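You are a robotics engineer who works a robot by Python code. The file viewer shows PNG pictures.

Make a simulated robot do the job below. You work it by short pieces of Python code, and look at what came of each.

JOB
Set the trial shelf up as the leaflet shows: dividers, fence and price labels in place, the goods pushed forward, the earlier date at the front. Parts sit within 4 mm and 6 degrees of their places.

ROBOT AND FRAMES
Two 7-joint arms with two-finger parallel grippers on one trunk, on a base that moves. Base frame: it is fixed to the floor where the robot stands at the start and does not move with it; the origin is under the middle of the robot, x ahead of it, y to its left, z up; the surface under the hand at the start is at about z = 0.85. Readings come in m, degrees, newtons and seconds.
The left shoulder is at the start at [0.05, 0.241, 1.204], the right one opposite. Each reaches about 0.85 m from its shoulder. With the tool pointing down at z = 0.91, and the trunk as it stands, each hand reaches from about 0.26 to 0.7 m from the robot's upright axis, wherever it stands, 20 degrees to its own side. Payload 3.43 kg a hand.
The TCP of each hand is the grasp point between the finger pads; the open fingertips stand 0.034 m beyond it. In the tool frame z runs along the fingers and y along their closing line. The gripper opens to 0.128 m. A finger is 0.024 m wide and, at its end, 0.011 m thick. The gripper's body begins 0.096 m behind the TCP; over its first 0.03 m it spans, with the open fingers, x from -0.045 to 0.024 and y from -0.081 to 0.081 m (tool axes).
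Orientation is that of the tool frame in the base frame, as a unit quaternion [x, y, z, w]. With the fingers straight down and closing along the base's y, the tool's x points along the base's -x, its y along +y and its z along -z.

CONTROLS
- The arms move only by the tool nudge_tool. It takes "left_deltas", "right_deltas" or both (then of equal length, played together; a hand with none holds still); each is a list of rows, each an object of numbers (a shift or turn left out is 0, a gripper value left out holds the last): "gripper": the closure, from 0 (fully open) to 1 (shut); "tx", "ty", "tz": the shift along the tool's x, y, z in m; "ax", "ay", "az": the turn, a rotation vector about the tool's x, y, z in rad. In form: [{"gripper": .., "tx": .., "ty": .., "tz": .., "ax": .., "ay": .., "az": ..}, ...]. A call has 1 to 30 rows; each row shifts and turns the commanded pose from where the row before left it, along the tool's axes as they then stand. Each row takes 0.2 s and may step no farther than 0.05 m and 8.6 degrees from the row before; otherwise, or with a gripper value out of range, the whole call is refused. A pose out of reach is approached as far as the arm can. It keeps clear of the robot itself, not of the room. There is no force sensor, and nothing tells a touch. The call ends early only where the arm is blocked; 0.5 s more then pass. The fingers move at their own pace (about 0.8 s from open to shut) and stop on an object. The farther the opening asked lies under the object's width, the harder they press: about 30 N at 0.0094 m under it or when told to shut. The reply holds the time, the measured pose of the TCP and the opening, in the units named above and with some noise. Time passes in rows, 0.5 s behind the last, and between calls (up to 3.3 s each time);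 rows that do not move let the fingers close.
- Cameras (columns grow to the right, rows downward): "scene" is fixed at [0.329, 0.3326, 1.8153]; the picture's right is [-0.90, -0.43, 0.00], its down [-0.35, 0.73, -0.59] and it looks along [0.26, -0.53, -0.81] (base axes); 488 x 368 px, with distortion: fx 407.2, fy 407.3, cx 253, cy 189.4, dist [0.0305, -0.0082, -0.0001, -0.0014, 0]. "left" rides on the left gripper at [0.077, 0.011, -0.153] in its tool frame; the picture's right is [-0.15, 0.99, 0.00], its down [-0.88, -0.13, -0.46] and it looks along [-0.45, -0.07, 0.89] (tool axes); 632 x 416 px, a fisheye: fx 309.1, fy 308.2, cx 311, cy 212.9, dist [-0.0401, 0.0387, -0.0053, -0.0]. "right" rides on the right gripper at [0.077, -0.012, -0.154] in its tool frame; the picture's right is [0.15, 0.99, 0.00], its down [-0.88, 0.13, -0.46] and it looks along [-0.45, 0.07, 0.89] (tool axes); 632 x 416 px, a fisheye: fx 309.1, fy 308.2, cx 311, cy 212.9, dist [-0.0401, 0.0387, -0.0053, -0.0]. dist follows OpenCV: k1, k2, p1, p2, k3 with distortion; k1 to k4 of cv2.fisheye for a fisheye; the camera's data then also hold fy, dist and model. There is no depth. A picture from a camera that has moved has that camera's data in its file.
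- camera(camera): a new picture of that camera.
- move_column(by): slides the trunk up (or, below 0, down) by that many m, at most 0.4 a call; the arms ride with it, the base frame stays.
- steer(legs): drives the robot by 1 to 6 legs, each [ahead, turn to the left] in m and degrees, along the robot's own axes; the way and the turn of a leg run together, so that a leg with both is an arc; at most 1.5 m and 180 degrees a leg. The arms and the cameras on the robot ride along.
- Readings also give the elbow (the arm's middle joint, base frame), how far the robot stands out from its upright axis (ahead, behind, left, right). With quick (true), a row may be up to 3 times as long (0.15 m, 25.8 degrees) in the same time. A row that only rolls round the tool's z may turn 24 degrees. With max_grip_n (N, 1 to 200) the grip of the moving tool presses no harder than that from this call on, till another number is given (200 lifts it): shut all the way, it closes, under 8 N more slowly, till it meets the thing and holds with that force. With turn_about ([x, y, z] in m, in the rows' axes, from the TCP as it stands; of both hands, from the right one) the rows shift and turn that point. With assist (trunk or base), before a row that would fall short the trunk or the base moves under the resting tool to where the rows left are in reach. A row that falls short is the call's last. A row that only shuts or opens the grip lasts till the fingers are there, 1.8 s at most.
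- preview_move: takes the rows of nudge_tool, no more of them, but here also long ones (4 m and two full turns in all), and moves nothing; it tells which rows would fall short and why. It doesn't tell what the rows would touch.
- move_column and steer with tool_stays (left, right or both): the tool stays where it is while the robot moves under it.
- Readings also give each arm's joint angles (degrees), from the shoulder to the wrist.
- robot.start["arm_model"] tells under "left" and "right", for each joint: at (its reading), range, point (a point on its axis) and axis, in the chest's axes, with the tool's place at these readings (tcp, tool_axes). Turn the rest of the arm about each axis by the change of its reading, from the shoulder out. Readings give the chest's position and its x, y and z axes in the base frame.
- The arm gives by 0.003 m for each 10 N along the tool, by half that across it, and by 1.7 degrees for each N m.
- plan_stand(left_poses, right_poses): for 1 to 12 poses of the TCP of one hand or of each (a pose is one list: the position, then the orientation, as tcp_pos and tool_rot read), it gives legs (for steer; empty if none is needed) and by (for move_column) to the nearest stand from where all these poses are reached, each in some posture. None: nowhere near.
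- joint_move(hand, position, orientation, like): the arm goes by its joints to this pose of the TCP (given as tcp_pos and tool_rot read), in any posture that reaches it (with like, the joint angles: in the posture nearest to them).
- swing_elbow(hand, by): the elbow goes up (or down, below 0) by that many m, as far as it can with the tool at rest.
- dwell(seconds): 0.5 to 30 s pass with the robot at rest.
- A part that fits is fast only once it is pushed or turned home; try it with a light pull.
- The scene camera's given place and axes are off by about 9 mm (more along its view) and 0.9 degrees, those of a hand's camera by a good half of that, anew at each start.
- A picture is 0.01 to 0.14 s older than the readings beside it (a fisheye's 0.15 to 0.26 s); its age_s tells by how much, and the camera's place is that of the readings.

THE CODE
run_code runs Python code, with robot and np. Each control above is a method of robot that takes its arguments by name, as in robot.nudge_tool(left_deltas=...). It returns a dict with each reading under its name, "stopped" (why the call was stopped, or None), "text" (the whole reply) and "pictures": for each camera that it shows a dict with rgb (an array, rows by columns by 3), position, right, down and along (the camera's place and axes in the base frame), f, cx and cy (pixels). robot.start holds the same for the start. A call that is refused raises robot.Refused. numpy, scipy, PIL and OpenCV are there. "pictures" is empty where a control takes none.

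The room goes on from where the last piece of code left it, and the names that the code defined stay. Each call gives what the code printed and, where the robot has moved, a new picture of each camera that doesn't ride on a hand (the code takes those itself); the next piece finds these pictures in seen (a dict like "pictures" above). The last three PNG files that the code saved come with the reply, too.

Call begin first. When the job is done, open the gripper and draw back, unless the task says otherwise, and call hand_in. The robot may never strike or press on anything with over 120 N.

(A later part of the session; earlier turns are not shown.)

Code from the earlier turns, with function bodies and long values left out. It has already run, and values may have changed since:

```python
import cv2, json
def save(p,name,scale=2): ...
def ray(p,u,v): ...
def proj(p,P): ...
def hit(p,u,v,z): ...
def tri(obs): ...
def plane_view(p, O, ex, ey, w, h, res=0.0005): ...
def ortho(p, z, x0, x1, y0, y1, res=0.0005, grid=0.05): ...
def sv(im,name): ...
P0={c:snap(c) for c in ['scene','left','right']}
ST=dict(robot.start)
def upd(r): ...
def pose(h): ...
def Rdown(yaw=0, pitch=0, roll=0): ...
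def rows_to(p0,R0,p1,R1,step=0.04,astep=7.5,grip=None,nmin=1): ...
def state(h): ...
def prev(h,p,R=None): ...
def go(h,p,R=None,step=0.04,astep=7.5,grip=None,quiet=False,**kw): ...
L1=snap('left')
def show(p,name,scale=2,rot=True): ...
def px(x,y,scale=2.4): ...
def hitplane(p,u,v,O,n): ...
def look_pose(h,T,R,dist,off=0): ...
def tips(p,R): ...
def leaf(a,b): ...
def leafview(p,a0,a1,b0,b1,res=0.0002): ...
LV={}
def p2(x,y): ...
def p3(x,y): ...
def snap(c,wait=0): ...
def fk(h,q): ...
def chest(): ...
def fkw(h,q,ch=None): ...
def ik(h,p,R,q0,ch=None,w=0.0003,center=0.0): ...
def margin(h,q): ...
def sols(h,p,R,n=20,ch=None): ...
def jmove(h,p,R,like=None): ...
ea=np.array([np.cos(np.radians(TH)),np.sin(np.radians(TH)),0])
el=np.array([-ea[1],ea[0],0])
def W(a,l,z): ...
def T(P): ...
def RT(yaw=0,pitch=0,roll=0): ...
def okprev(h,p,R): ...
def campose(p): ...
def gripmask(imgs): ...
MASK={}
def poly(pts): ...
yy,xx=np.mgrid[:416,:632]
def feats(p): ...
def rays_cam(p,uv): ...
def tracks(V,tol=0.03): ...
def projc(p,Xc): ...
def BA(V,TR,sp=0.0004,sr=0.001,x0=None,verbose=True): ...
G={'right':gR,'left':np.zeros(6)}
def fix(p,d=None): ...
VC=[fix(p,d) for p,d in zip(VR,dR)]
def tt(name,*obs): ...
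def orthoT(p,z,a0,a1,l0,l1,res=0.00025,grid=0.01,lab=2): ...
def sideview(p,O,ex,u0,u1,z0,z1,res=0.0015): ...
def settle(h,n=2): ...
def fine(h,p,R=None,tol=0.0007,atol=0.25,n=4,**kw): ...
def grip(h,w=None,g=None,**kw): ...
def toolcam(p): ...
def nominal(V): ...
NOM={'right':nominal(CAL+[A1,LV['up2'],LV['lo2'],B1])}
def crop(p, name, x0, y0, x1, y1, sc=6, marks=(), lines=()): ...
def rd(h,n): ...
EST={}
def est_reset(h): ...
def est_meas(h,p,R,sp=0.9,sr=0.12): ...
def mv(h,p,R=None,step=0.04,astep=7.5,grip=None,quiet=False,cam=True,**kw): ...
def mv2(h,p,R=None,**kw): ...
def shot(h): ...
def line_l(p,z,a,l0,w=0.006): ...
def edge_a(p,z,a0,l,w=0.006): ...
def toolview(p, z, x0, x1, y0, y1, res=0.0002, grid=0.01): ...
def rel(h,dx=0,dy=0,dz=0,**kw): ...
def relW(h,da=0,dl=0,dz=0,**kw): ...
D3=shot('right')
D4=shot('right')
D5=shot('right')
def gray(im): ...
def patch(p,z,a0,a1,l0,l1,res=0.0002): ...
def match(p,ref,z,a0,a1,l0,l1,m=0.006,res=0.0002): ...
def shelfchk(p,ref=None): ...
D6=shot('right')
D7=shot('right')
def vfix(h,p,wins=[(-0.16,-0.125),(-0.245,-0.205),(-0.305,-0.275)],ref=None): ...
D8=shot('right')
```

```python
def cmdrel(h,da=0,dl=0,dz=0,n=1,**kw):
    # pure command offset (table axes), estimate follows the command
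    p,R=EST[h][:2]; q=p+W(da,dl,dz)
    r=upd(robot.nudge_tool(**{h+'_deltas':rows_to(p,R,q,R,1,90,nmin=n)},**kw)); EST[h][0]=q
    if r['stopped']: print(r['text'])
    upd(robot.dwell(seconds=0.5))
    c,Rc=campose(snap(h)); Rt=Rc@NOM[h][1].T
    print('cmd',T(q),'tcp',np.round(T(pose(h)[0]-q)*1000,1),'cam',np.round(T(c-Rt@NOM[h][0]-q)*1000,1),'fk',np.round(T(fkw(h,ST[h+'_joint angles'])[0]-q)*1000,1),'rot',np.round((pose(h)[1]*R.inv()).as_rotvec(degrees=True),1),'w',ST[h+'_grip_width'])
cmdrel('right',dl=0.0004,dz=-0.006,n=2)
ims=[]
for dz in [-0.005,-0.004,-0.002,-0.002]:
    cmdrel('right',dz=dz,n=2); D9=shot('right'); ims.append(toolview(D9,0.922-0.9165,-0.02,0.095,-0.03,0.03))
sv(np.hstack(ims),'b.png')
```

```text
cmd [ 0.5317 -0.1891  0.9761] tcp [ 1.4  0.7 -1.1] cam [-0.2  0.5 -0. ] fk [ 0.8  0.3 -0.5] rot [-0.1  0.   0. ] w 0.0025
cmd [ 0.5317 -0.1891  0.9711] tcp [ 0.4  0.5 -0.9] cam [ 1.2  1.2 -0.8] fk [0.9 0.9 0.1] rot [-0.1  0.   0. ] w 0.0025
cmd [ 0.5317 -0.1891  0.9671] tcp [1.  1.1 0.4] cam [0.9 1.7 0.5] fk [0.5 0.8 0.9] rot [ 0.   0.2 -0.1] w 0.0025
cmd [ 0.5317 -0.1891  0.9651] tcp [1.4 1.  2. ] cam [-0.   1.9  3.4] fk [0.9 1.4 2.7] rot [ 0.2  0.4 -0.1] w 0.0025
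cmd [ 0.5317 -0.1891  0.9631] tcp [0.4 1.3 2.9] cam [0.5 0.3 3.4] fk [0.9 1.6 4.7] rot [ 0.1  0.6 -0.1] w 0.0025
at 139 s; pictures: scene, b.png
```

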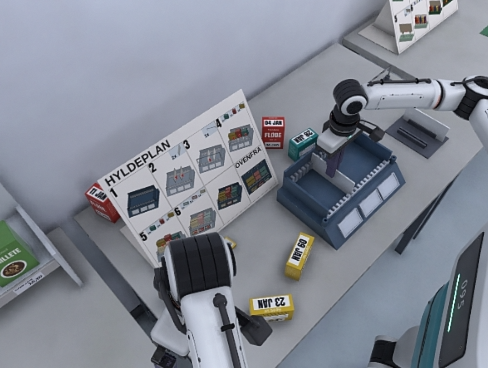

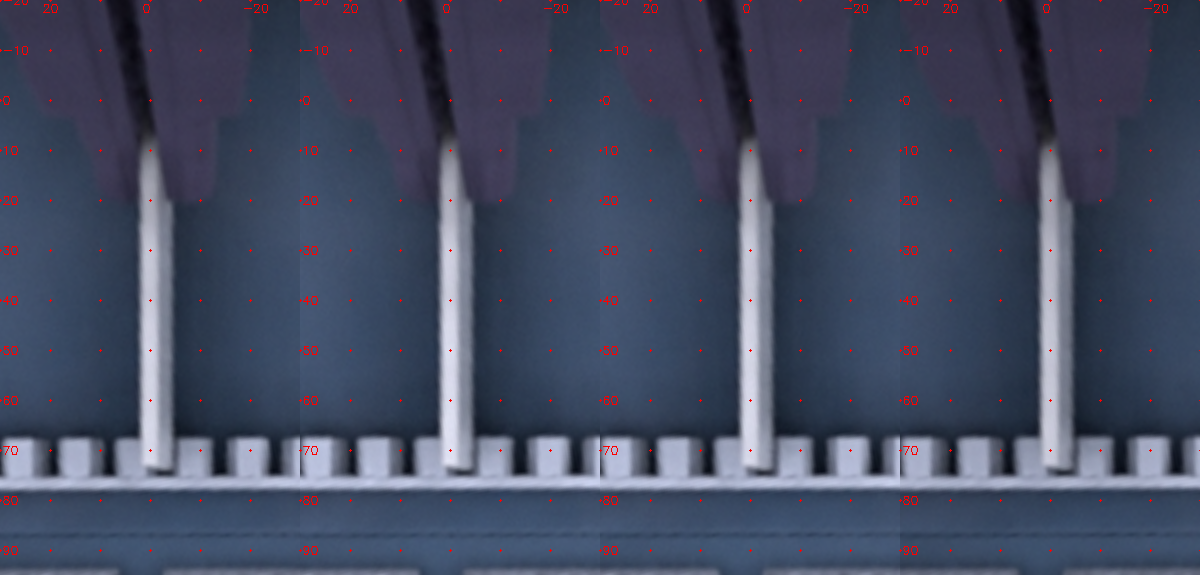

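```python
cmdrel('right',dz=0.004,n=2)
cmdrel('right',dz=0.002,n=2)
cmdrel('right',dz=0.001,n=2)
```

```text
cmd [ 0.5317 -0.1891  0.9671] tcp [ 0.2  1.4 -0.8] cam [ 0.9  1.4 -0.4] fk [0.4 1.  0.7] rot [0.1 0.4 0. ] w 0.0025
cmd [ 0.5317 -0.1891  0.9691] tcp [ 1.2  1.2 -1.8] cam [ 1.  -1.3 -2.2] fk [ 1.   0.8 -0.6] rot [0.1 0.2 0. ] w 0.0025
cmd [ 0.5317 -0.1891  0.9701] tcp [ 0.8  1.  -2.1] cam [ 1.4 -0.6 -1.4] fk [ 0.6  0.4 -0.9] rot [0.  0.1 0. ] w 0.0025
at 142 s; pictures: scene
```

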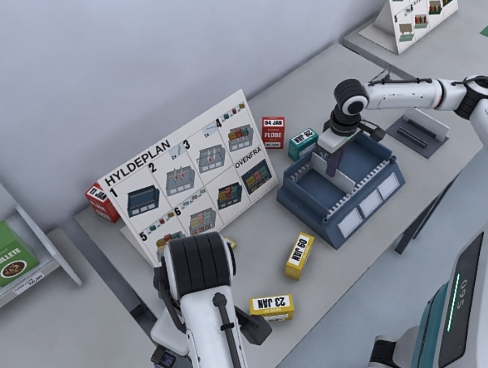

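```python
cmdrel('right',dz=-0.009,n=4)
cmdrel('right',dz=0.005,n=2)
grip('right',w=0.03)
EST['right'][2]=1; mv2('right',W(0.53,-0.189,1.05),RT(),step=0.02); E1=shot('right'); vfix('right',E1)
mv2('right',W(0.52,-0.33,1.05),RT(20,0)); E2=shot('right')
show(E1,'a.png',2.4); show(E2,'b.png',2.4)
```

```text
cmd [ 0.5317 -0.1891  0.9611] tcp [1.8 1.7 6.1] cam [0.6 1.3 5. ] fk [1.3 1.7 6.8] rot [ 0.2  0.4 -0.2] w 0.0025
cmd [ 0.5317 -0.1891  0.9661] tcp [1.8 2.  1.2] cam [2.  1.4 1.3] fk [1.5 1.8 1.9] rot [ 0.1  0.3 -0.1] w 0.0025
grip 0.0293 
right est [ 0.5301 -0.1885  1.0502] err [0.1 0.5 0.2] [-0.04 -0.08 -0.02] read [1.5 2.3 0.9] w 0.0293
[[-0.4   0.6   0.98]
 [-0.4   0.8   0.98]
 [-0.4   0.8   0.97]]
true [ 0.5305 -0.1893  1.0502]
right est [ 0.5198 -0.3297  1.0505] err [-0.2  0.3  0.5] [ 0.05 -0.02  0.03] read [1.3 0.4 0.6] w 0.0293
at 151 s; pictures: scene, a.png, b.png
```

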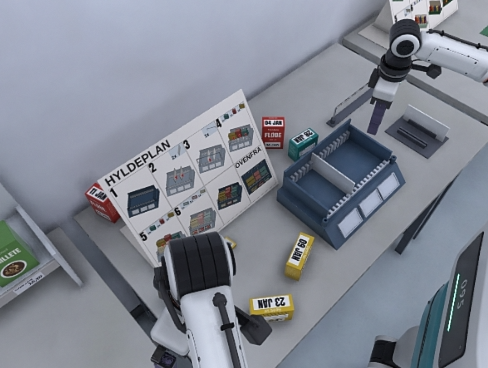

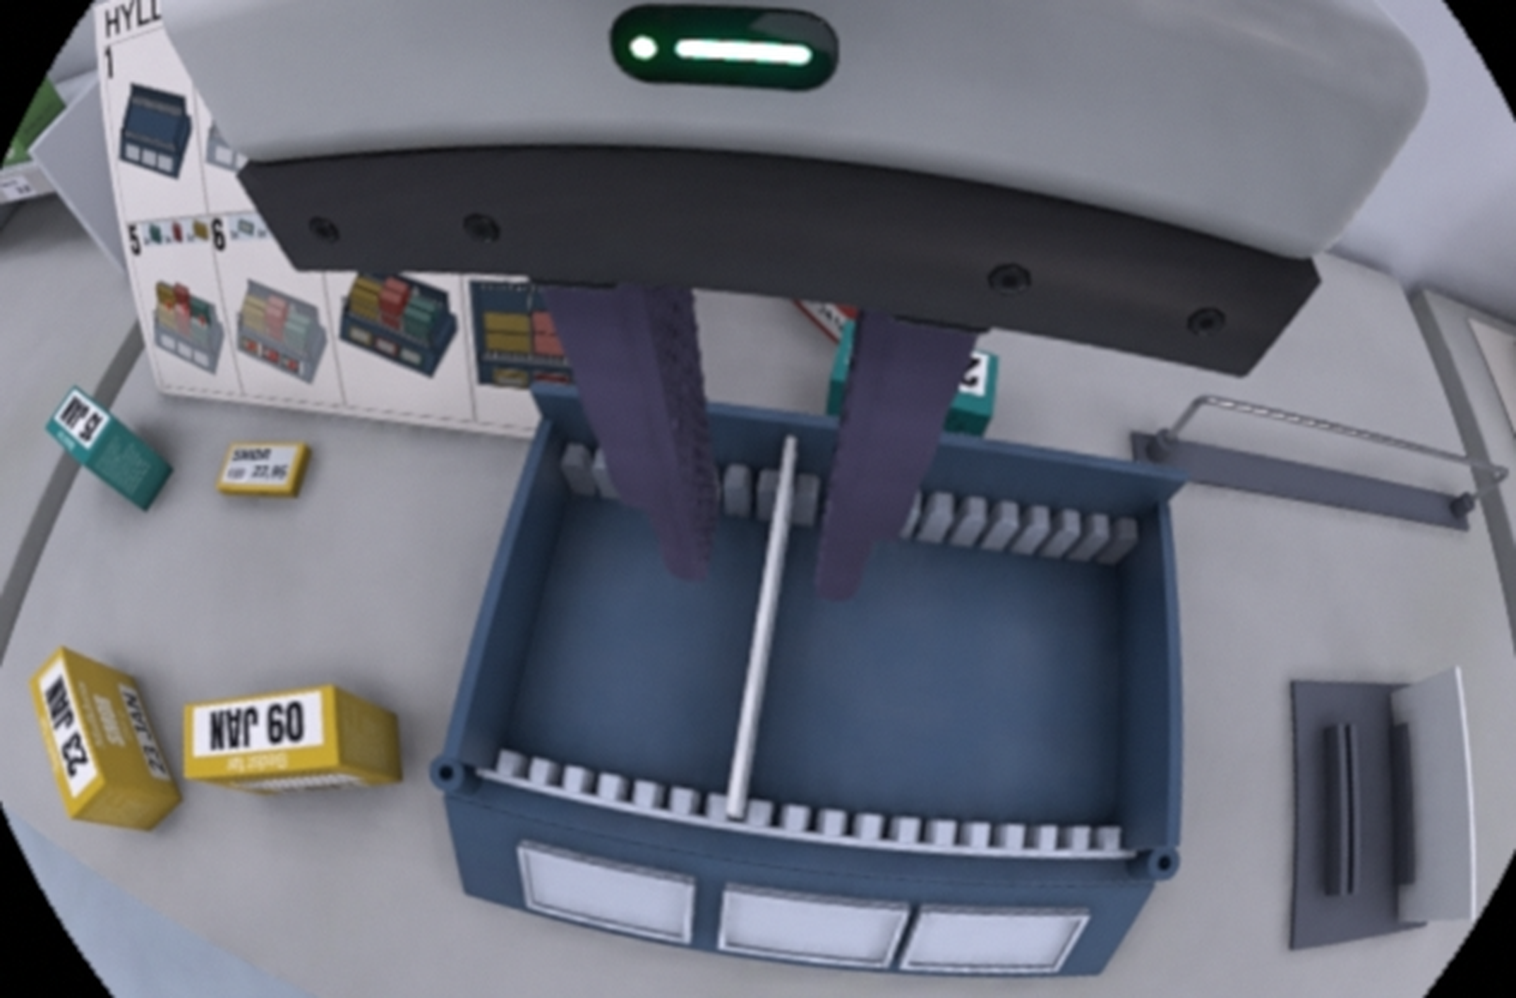

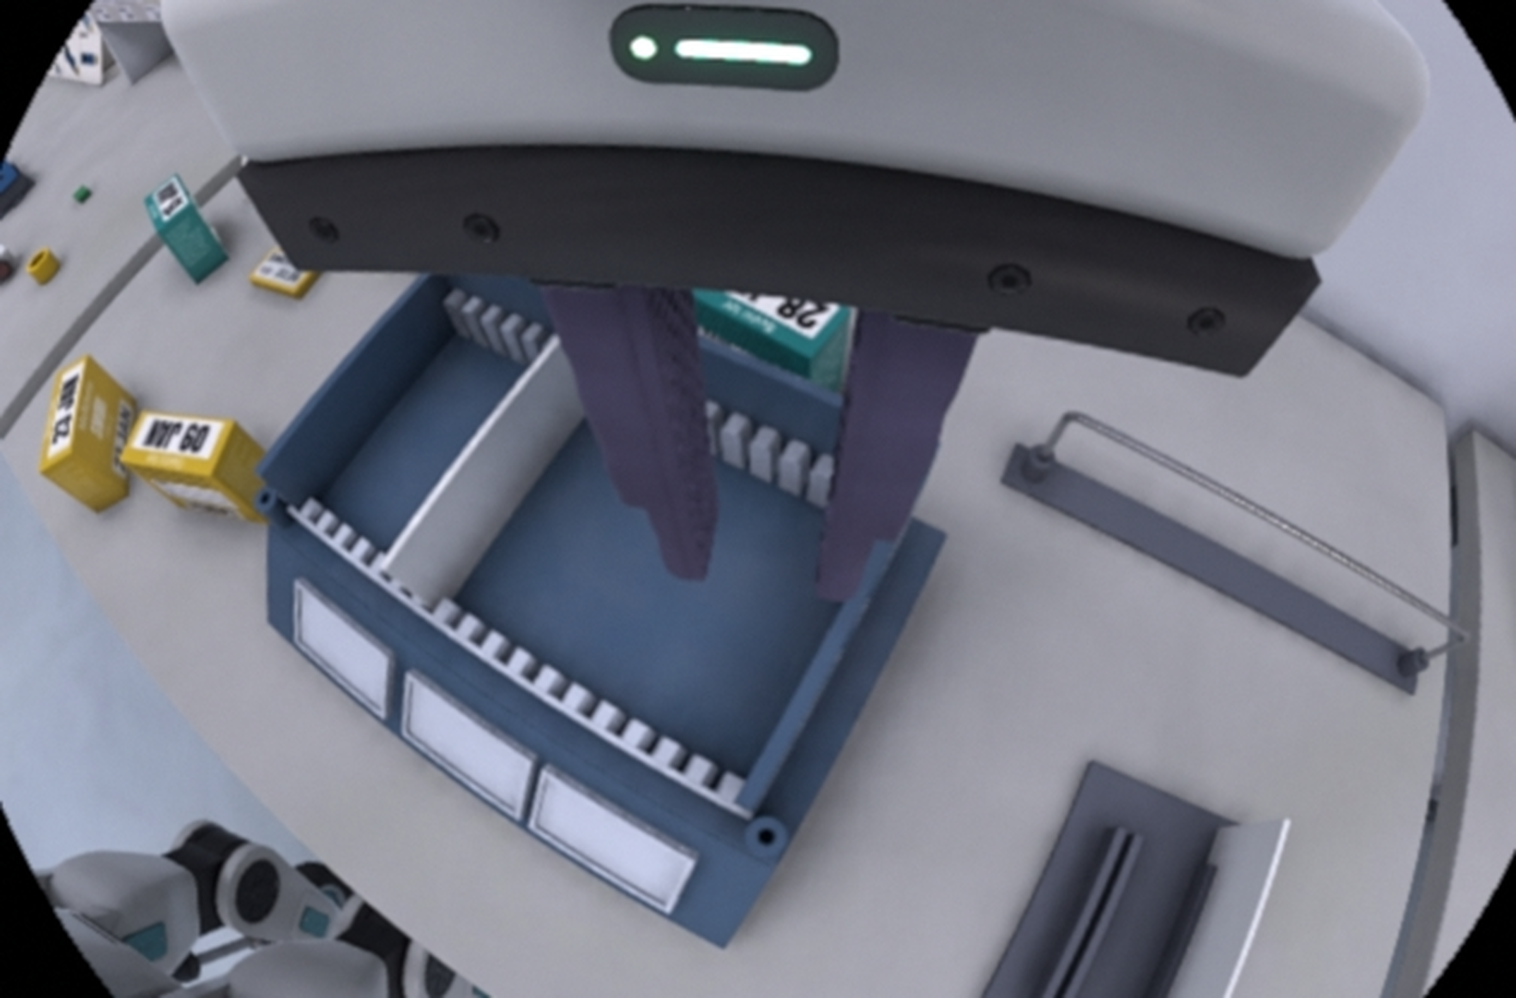

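```python
mv('right',W(0.476,-0.5872,1.04),RT(),quiet=True)
mv2('right',W(0.476,-0.5872,0.975),RT(),step=0.02)
mv('right',W(0.476,-0.5872,0.922),RT(),step=0.015); D2=shot('right')
sv(toolview(D2,0.922-0.9165,-0.085,0.085,-0.04,0.04),'a.png')
```

```text
right est [ 0.4764 -0.5872  0.9747] err [ 0.4  0.  -0.3] [ 0.15 -0.   -0.14] read [ 1.2  0.4 -0.5] w 0.0293
right est [ 0.4763 -0.5866  0.9219] err [ 0.3  0.6 -0.1] [-0.08 -0.12 -0.16] read [ 0.1  2.3 -0.5] w 0.0293
at 158 s; pictures: scene, a.png
```

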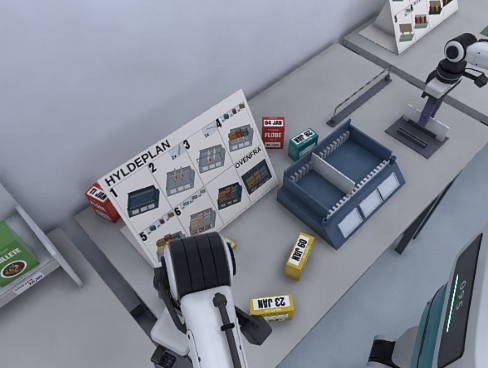

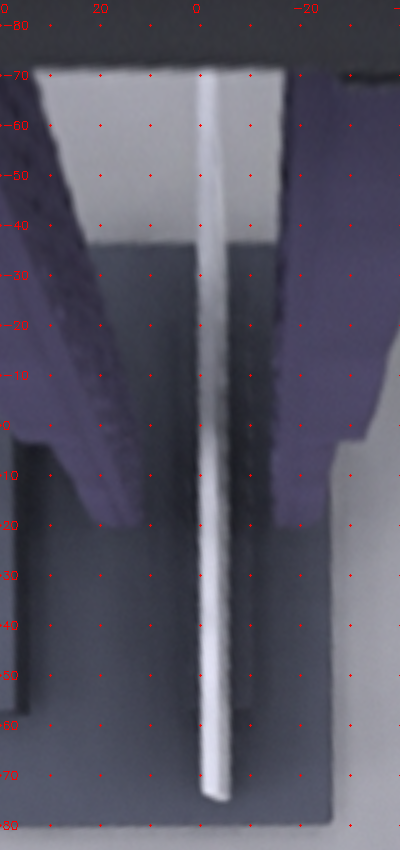

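```python
rel('right',dy=-0.0017,dx=0.0008)
grip('right',g=1,max_grip_n=30)
relW('right',dz=0.03,step=0.006)
relW('right',dz=0.108,step=0.025); D5=shot('right')
mv2('right',W(0.528,-0.2638,1.06),RT()); D6=shot('right'); wins=[(-0.16,-0.125),(-0.235,-0.205),(-0.335,-0.29)]; vfix('right',D6,wins)
mv2('right',W(0.529,-0.2638,1.008),RT(),step=0.012); D7=shot('right'); vfix('right',D7,wins)
sv(np.hstack([toolview(D,0.922-0.9165,-0.02,0.095,-0.03,0.03) for D in (D5,D7)]),'a.png');show(D7,'b.png',2)
```

```text
right est [ 0.4754 -0.588   0.9218] err [-0.1  0.3 -0.1] [-0.04  0.01 -0.05] read [-0.4  0.7  0.2] w 0.0293
grip 0.0026 
right est [ 0.4757 -0.5883  0.9517] err [ 0.3 -0.3 -0.2] [-0.17  0.15 -0.07] read [ 1.2 -0.7 -1.2] w 0.0026
right est [ 0.4758 -0.5877  1.0588] err [ 0.1  0.6 -0.9] [-0.16  0.18 -0.07] read [ 1.2  1.3 -1.8] w 0.0026
right est [ 0.5281 -0.2639  1.0603] err [ 0.1 -0.1  0.3] [-0.13  0.07 -0.02] read [ 0.7 -0.3  0. ] w 0.0026
[[0.   1.2  0.99]
 [0.2  0.8  0.97]
 [0.2  1.2  0.97]]
true [ 0.528  -0.2649  1.0603]
right est [ 0.5291 -0.2641  1.0078] err [ 0.1 -0.3 -0.2] [ 0.04 -0.14 -0.04] read [ 0.7  0.1 -0.2] w 0.0026
[[-0.2   1.    0.98]
 [-0.2   0.6   0.97]
 [-0.2   0.8   0.97]]
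true [ 0.5293 -0.2649  1.0078]
at 170 s; pictures: scene, a.png, b.png
```

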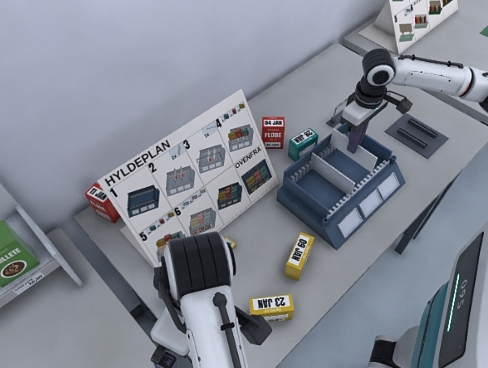

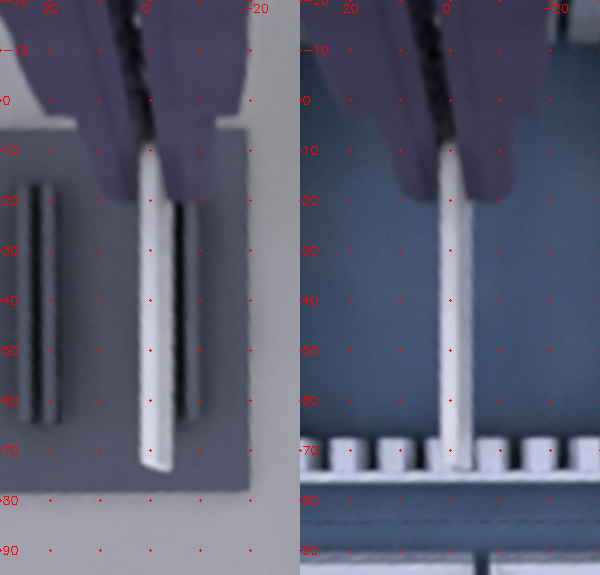

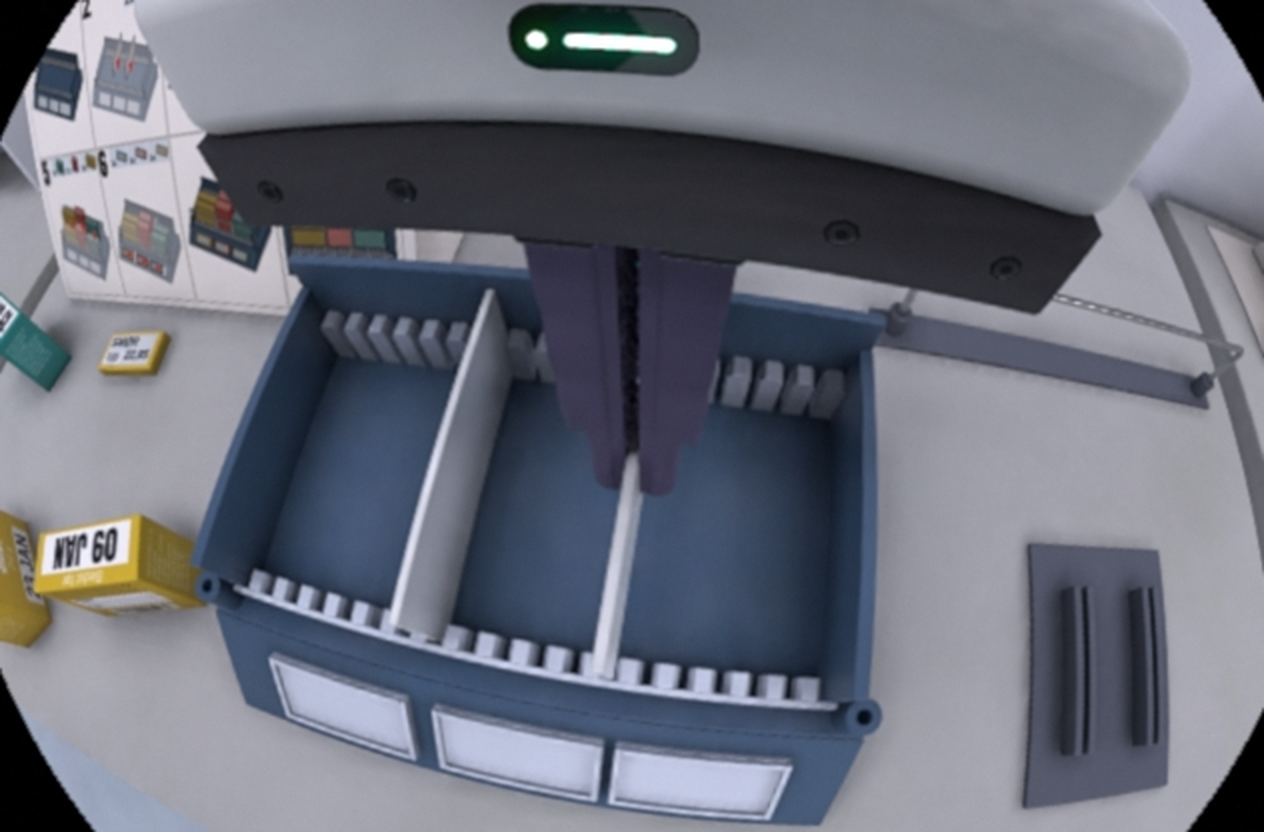

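```python
mv('right',W(0.5314,-0.2638,1.002),RT(),step=0.005); D8=shot('right'); vfix('right',D8,wins)
mv('right',W(0.5314,-0.2638,0.982),RT(),step=0.004); D8=shot('right'); vfix('right',D8,wins)
e=T(EST['right'][0]); cmdrel('right',da=0.5314-e[0],dl=-0.2638-e[1],dz=-0.006,n=2)
for dz in [-0.005,-0.004,-0.004]: cmdrel('right',dz=dz,n=2)
D9=shot('right'); sv(np.hstack([toolview(D,0.922-0.9165,-0.02,0.095,-0.03,0.03) for D in (D8,D9)]),'a.png')
```

```text
right est [ 0.5312 -0.2637  1.0022] err [-0.2  0.1  0.2] [-0.01 -0.08 -0.01] read [-0.7  0.5  1.2] w 0.0026
[[ 0.8  -0.4   0.98]
 [ 0.8  -0.6   0.97]
 [ 1.   -0.2   0.97]]
true [ 0.5304 -0.2633  1.0022]
right est [ 0.5317 -0.2639  0.9825] err [ 0.3 -0.1  0.5] [ 0.04 -0.12  0.01] read [ 1.8 -0.   2.3] w 0.0026
[[-0.2  -0.4   0.97]
 [-0.4  -0.2   0.96]
 [-0.2   0.6   0.96]]
true [ 0.532  -0.2639  0.9825]
cmd [ 0.5314 -0.2638  0.9765] tcp [-0.3  0.   0.3] cam [-1.2 -0.1  1.1] fk [ 0.7 -0.   0.4] rot [-0.1 -0.2  0. ] w 0.0026
cmd [ 0.5314 -0.2638  0.9715] tcp [-1.1  0.  -1.1] cam [-0.9  0.2  0.7] fk [-0.1  0.3 -0.2] rot [-0.1 -0.2 -0.1] w 0.0026
cmd [ 0.5314 -0.2638  0.9675] tcp [-0.2  0.8 -0.3] cam [-1.8  0.1 -1.4] fk [0.  0.6 0.2] rot [-0.1 -0.2 -0.1] w 0.0026
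cmd [ 0.5314 -0.2638  0.9635] tcp [0.5 1.9 2. ] cam [ 0.2 -0.4  3.6] fk [0.3 2.6 3.7] rot [-0.   0.2 -0.1] w 0.0026
at 178 s; pictures: scene, a.png
```

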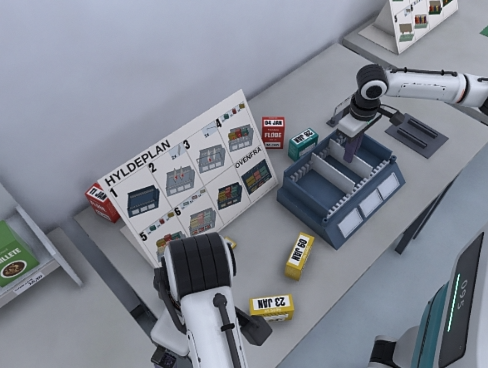

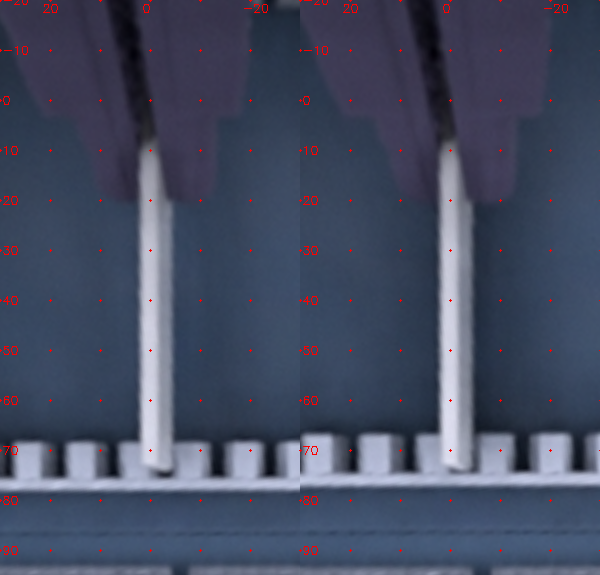

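```python
cmdrel('right',dz=-0.002,n=1)
cmdrel('right',dz=0.005,n=2)
grip('right',w=0.03)
EST['right'][2]=1; mv2('right',W(0.53,-0.2638,1.05),RT(),step=0.02)
grip('right',g=0)
mv2('right',W(0.52,-0.22,1.06),RT()); E3=shot('right'); vfix('right',E3,wins); show(E3,'a.png',2.4)
mv('right',W(0.47,-0.52,1.1),RT(0,5))
print(ST['left_joint angles'])
```

```text
cmd [ 0.5314 -0.2638  0.9615] tcp [0.4 1.7 3.9] cam [-1.  -0.3  5.7] fk [0.1 1.9 5.7] rot [0.2 0.2 0. ] w 0.0026
cmd [ 0.5314 -0.2638  0.9665] tcp [ 0.5  1.8 -1. ] cam [ 0.4  0.5 -0.4] fk [-0.3  1.6  0. ] rot [ 0.1  0.2 -0.2] w 0.0026
grip 0.0297 
right est [ 0.5298 -0.2642  1.0504] err [-0.2 -0.4  0.4] [ 0.03  0.05 -0.03] read [-0.1 -0.1  0.8] w 0.0297
grip 0.1281 
right est [ 0.5196 -0.2199  1.0601] err [-0.4  0.1  0.1] [-0.02  0.01 -0.03] read [-1.4 -0.1 -0.2] w 0.1281
[[0.6  0.4  0.99]
 [0.6  0.2  0.99]
 [0.8  0.2  0.98]]
true [ 0.519  -0.2202  1.0601]
right est [ 0.4707 -0.5209  1.1002] err [ 0.7 -0.9  0.2] [-0.09  0.03 -0.11] read [ 0.8 -1.4  0.1] w 0.1281
[128.1, 37.2, -104.1, 87.5, 112.4, -94.7, 48.3]
at 191 s; pictures: scene, a.png
```

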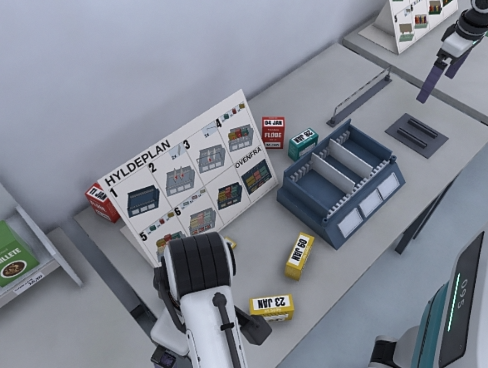

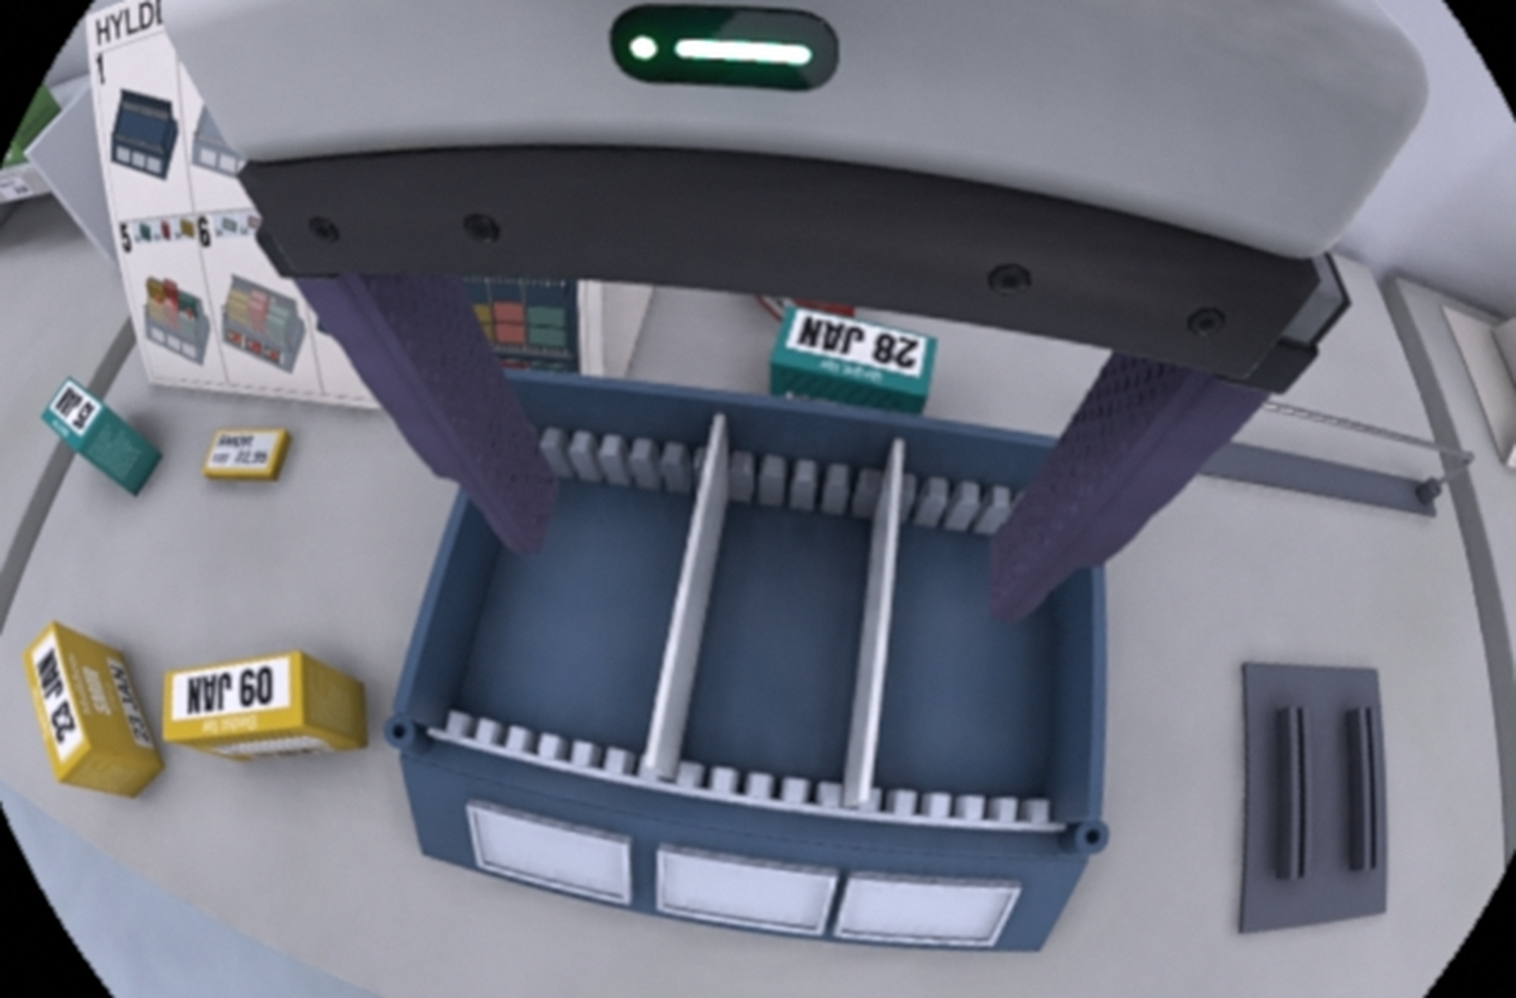

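```python
CL=[]; est_reset('left')
for a,l,z,yw,pt in [(0.5,0.25,1.08,0,10),(0.6,0.42,1.12,-35,20),(0.66,0.45,1.14,-55,25),(0.55,0.22,1.06,-60,5),(0.52,0.1,1.06,-90,5),(0.5,-0.02,1.08,-45,10),(0.48,0.05,1.03,0,0),(0.55,0.12,1.06,0,20),(0.55,0.15,1.06,45,5),(0.5,0.12,1.06,90,0),(0.5,0.16,1.1,20,0)]:
    if okprev('left',W(a,l,z),RT(yw,pt)):
        mv('left',W(a,l,z),RT(yw,pt),quiet=True); CL.append(snap('left')); print(len(CL)-1,ST['left_joint angles'])
show(CL[1],'a.png',2.4); show(CL[2],'b.png',2.4); show(CL[6],'c.png',2.4)
```

```text
0 [111.4, 15.7, -103.7, 74.1, 106.0, -80.8, 35.3]
left hand would fall short: row 5 (row 5: the arm is stretched; short by 0.019 m and 3.0 degrees; no clear posture reaches the last pose from here; it does with the base 0.1 m ahead and 0.0 to the left; it does with the tool turned by [-3.0, -14.0, 4.0] degrees about the base axes; with assist the robot looks for a place from which the rows are in reach)
left hand would fall short: row 5, 6, 7 (row 5: the arm is stretched; short by 0.031 m and 7.0 degrees; no clear posture reaches the last pose from here; it does with the base 0.2 m ahead and 0.0 to the left; with assist the robot looks for a place from which the rows are in reach)
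1 [102.2, -1.0, -97.8, 41.3, 107.1, -89.8, -38.8]
2 [102.9, -10.5, -95.0, 45.6, 108.2, -90.8, -54.7]
left hand would fall short: row 5, 6 (row 5: the arm would meet the robot's body; short by 0.011 m and 4.0 degrees; no clear posture reaches the last pose from here; it does with the base 0.1 m ahead and 0.0 to the left; it does with the tool turned by [-5.0, -14.0, 2.0] degrees about the base axes; with assist the robot looks for a place from which the rows are in reach)
3 [106.0, -14.2, -103.0, 56.2, 112.3, -84.9, 47.0]
4 [110.7, -2.1, -106.8, 67.8, 101.1, -68.5, 48.0]
5 [106.2, -13.8, -107.4, 37.5, 111.5, -88.6, 73.0]
6 [111.3, -8.6, -109.6, 53.8, 120.4, -85.5, 126.3]
7 [111.2, -2.3, -101.4, 54.8, 114.2, -92.7, 54.9]
at 210 s; pictures: scene, a.png, b.png, c.png
```

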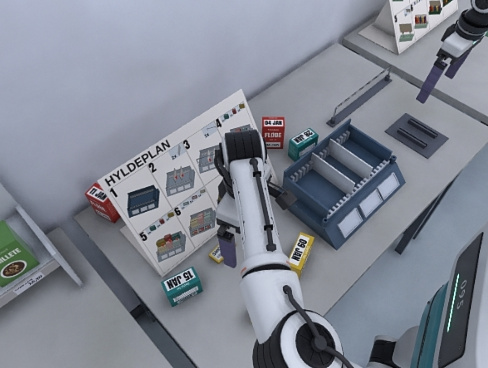

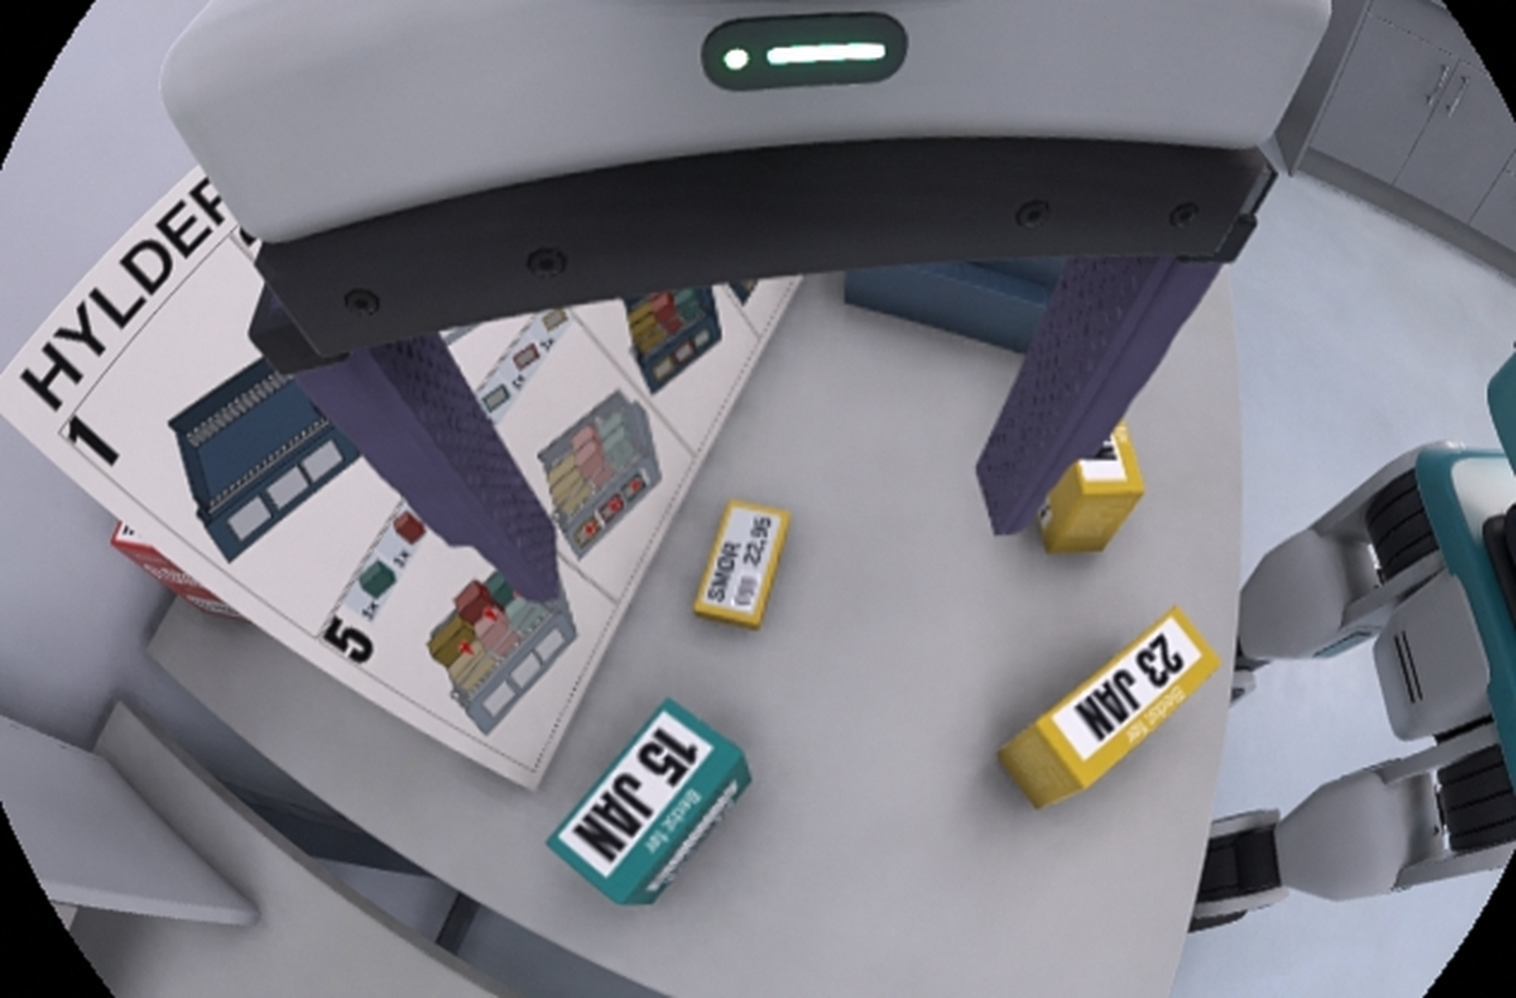

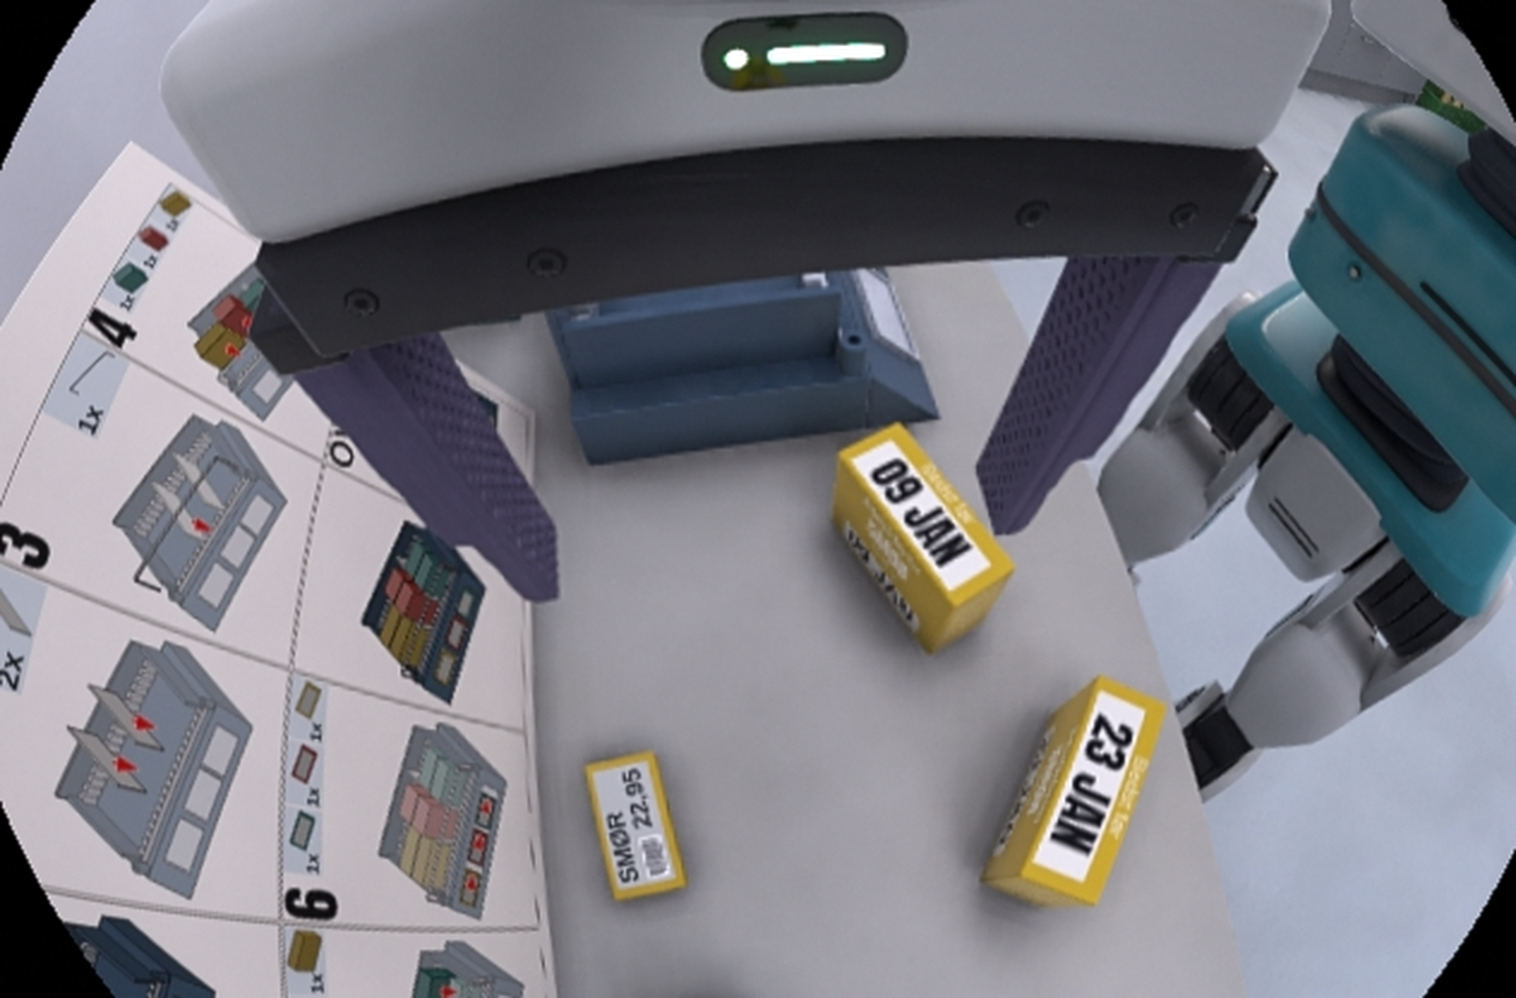

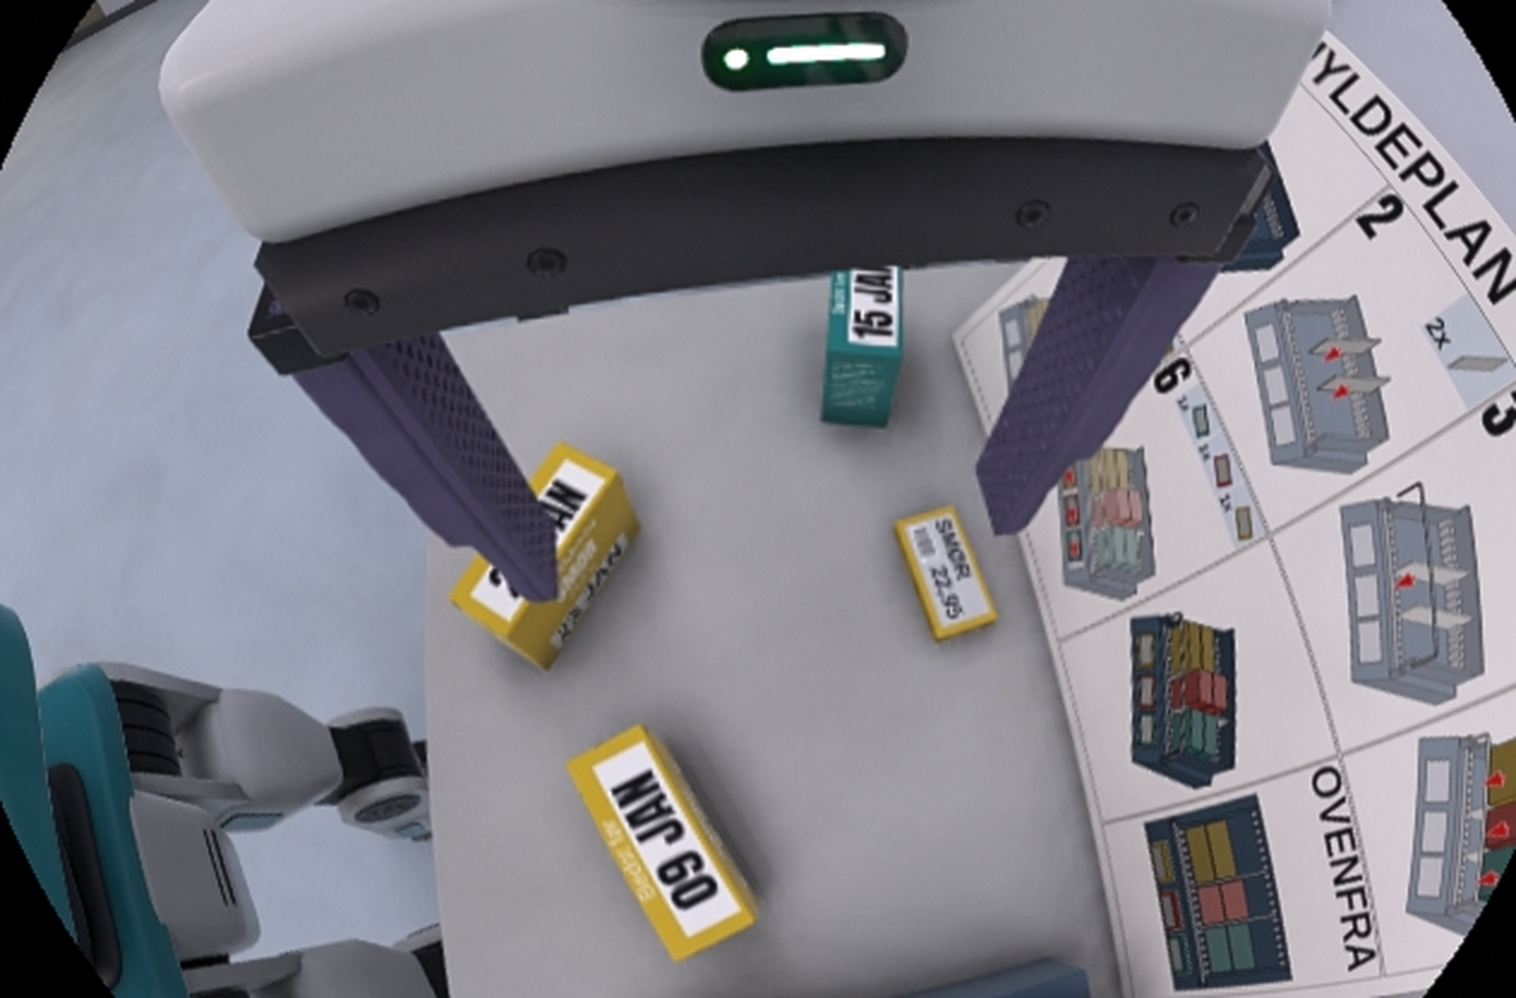

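```python
m=np.full((416,632),255,np.uint8)
cv2.fillPoly(m,[poly([(170,0),(145,90),(240,250),(235,345),(290,400),(440,560),(530,615),(572,612),(570,520),(455,340),(800,285),(1055,270),(962,465),(985,548),(1025,545),(1105,475),(1235,275),(1275,240),(1292,165),(1345,20),(1345,0)])],0)
m[np.hypot(xx-311,yy-213)>322]=0; MASK['left']=m
VL=CL+[LV['up'],LV['lo'],L1,P0['left']]
for p in VL: p['cam']='left'
TL=tracks(VL); print(len(TL),np.bincount([i for t in TL for i,_ in t]))
gL,dL,XL=BA(VL,TL,sp=0.0006); G['left']=gL
NOM['left']=nominal(CL)
VLc=[fix(p,d) for p,d in zip(VL,dL)]
a1,a2,a6=VLc[1],VLc[2],VLc[6]
for n,o in dict(y09a=[(a2,897,422),(a6,755,917),(0,305,720)],y09b=[(a2,1015,565),(a6,568,762),(0,178,800)],y09c=[(a2,838,455),(a6,755,917)],y09d=[(a2,953,608),(a6,641,724)],y09e=[(a2,897,422),(a6,679,962)],y09f=[(a2,1015,565),(a6,568,762)],
  y23a=[(a2,1100,676),(a1,1177,605)],y23b=[(a2,1166,701),(a1,1220,657),(a6,450,598)],y23c=[(a2,1098,906),(a1,1085,786),(a6,562,442)],
  t15a=[(a1,668,698),(a6,901,368)],t15b=[(a1,745,757),(a6,827,366)],
  lab1=[(a1,730,501),(a2,586,765),(a6,997,617)],lab2=[(a1,790,509),(a2,653,752),(a6,939,639)],lab3=[(a1,695,608),(a2,616,899),(a6,951,505)],lab4=[(a1,760,617),(a2,683,886),(a6,895,519)],
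  sockL=[(a2,853,340),(0,408,801),(9,416,562)]).items(): tt(n,*o)
```

```text
1992 [519 304 428 327 588 722 580 648 254 426 570 189]
med err 0.11911047108323222 inl 0.9366336633663367
g mm [  0.1688  -0.2975 -15.3994] deg [0.0285 0.4457 0.4004] sd [0.2938 0.44   0.4496] [0.0301 0.035  0.0433]
[[-0.24 -0.81  0.73  0.01 -0.05 -0.02]
 [ 0.09 -0.09  0.24 -0.07 -0.02  0.01]
 [ 0.32  0.84 -0.17  0.05 -0.06  0.14]
 [ 0.82  0.24 -0.04 -0.03 -0.02 -0.04]
 [-0.2  -0.29  0.05 -0.07  0.02  0.04]
 [-0.23  0.17 -0.81 -0.01 -0.02  0.  ]
 [-0.57 -0.23  0.18 -0.07 -0.    0.04]
 [ 0.08 -0.27 -1.1  -0.07 -0.    0.02]
 [ 0.5  -1.26  0.9  -0.05 -0.06  0.03]
 [ 1.18  0.18  0.89 -0.07 -0.04  0.01]
 [-2.51  2.05 -1.09  0.45  0.26 -0.18]
 [ 0.76 -0.53  0.21 -0.06  0.   -0.05]]
[ 0.077   0.0115 -0.1527] [0.0007 0.0008 0.0003]
y09a [ 0.4646 -0.0007  0.9345] res [16.4 11.9  8.5]
y09b [0.405  0.0753 0.9201] res [0.8 1.4 0.7]
y09c [0.4743 0.0029 0.9222] res [0.4 0.4]
y09d [0.4393 0.0898 0.9206] res [0.4 0.4]
y09e [ 0.4411 -0.0126  0.9218] res [0. 0.]
y09f [0.4066 0.0761 0.9242] res [0.  0.1]
y23a [0.3817 0.1358 0.9225] res [0. 0.]
y23b [0.3544 0.1559 0.9239] res [0.6 0.7 0.2]
y23c [0.4104 0.2325 0.922 ] res [1.  0.2 0.8]
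t15a [0.5886 0.2519 0.9166] res [0.9 0.7]
t15b [0.5503 0.2625 0.9113] res [0.1 0.1]
lab1 [0.6182 0.1247 0.8648] res [0.5 0.7 0.3]
lab2 [0.5844 0.1197 0.8659] res [0.6 0.9 0.3]
lab3 [0.6094 0.192  0.8664] res [0.2 0.2 0.2]
lab4 [0.5757 0.1873 0.8716] res [0.6 1.3 0.6]
sockL [ 0.4513 -0.0698  0.9234] res [0.1 0.2 0.3]
at 210 s; pictures: none, as the robot has not moved
```

```python
VL=CL+[LV['up'],LV['lo'],P0['left']]
TL=tracks(VL); gL,dL,XL=BA(VL,TL,sp=0.0006); G['left']=gL
VLc=[fix(p,d) for p,d in zip(VL,dL)]
mk=[[x,y,0.034] for x in(-.012,.012) for y in(-.064,.064)]
a=crop(toolcam(VLc[2]),None,420,400,1120,680,5,marks=mk); b=crop(toolcam(E3),None,420,400,1120,680,5,marks=mk)
sv(np.vstack([a,b]),'a.png')
```

```text
med err 0.11237921044747874 inl 0.938058748403576
g mm [ -0.001   -1.9182 -14.155 ] deg [-0.0264  0.4419  0.3647] sd [0.2988 0.5009 0.4806] [0.0309 0.0371 0.0477]
[[-0.41 -0.2   0.81  0.05 -0.02 -0.04]
 [ 0.31  0.18  0.12 -0.05 -0.   -0.  ]
 [ 0.28  0.53 -0.19  0.06 -0.04  0.14]
 [ 0.72 -0.22 -0.19 -0.01 -0.01 -0.06]
 [-0.67 -0.24  0.08 -0.02  0.05  0.03]
 [-0.04  0.27 -0.79  0.05  0.   -0.02]
 [-0.49  0.02  0.24 -0.    0.05  0.03]
 [ 0.22 -0.09 -0.97 -0.04  0.01  0.  ]
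 [-0.17 -0.67  0.48  0.   -0.05  0.01]
 [ 0.1   0.77 -0.04 -0.   -0.01 -0.02]
 [ 0.14 -0.35  0.45 -0.03  0.01 -0.07]]
at 210 s; pictures: a.png
```

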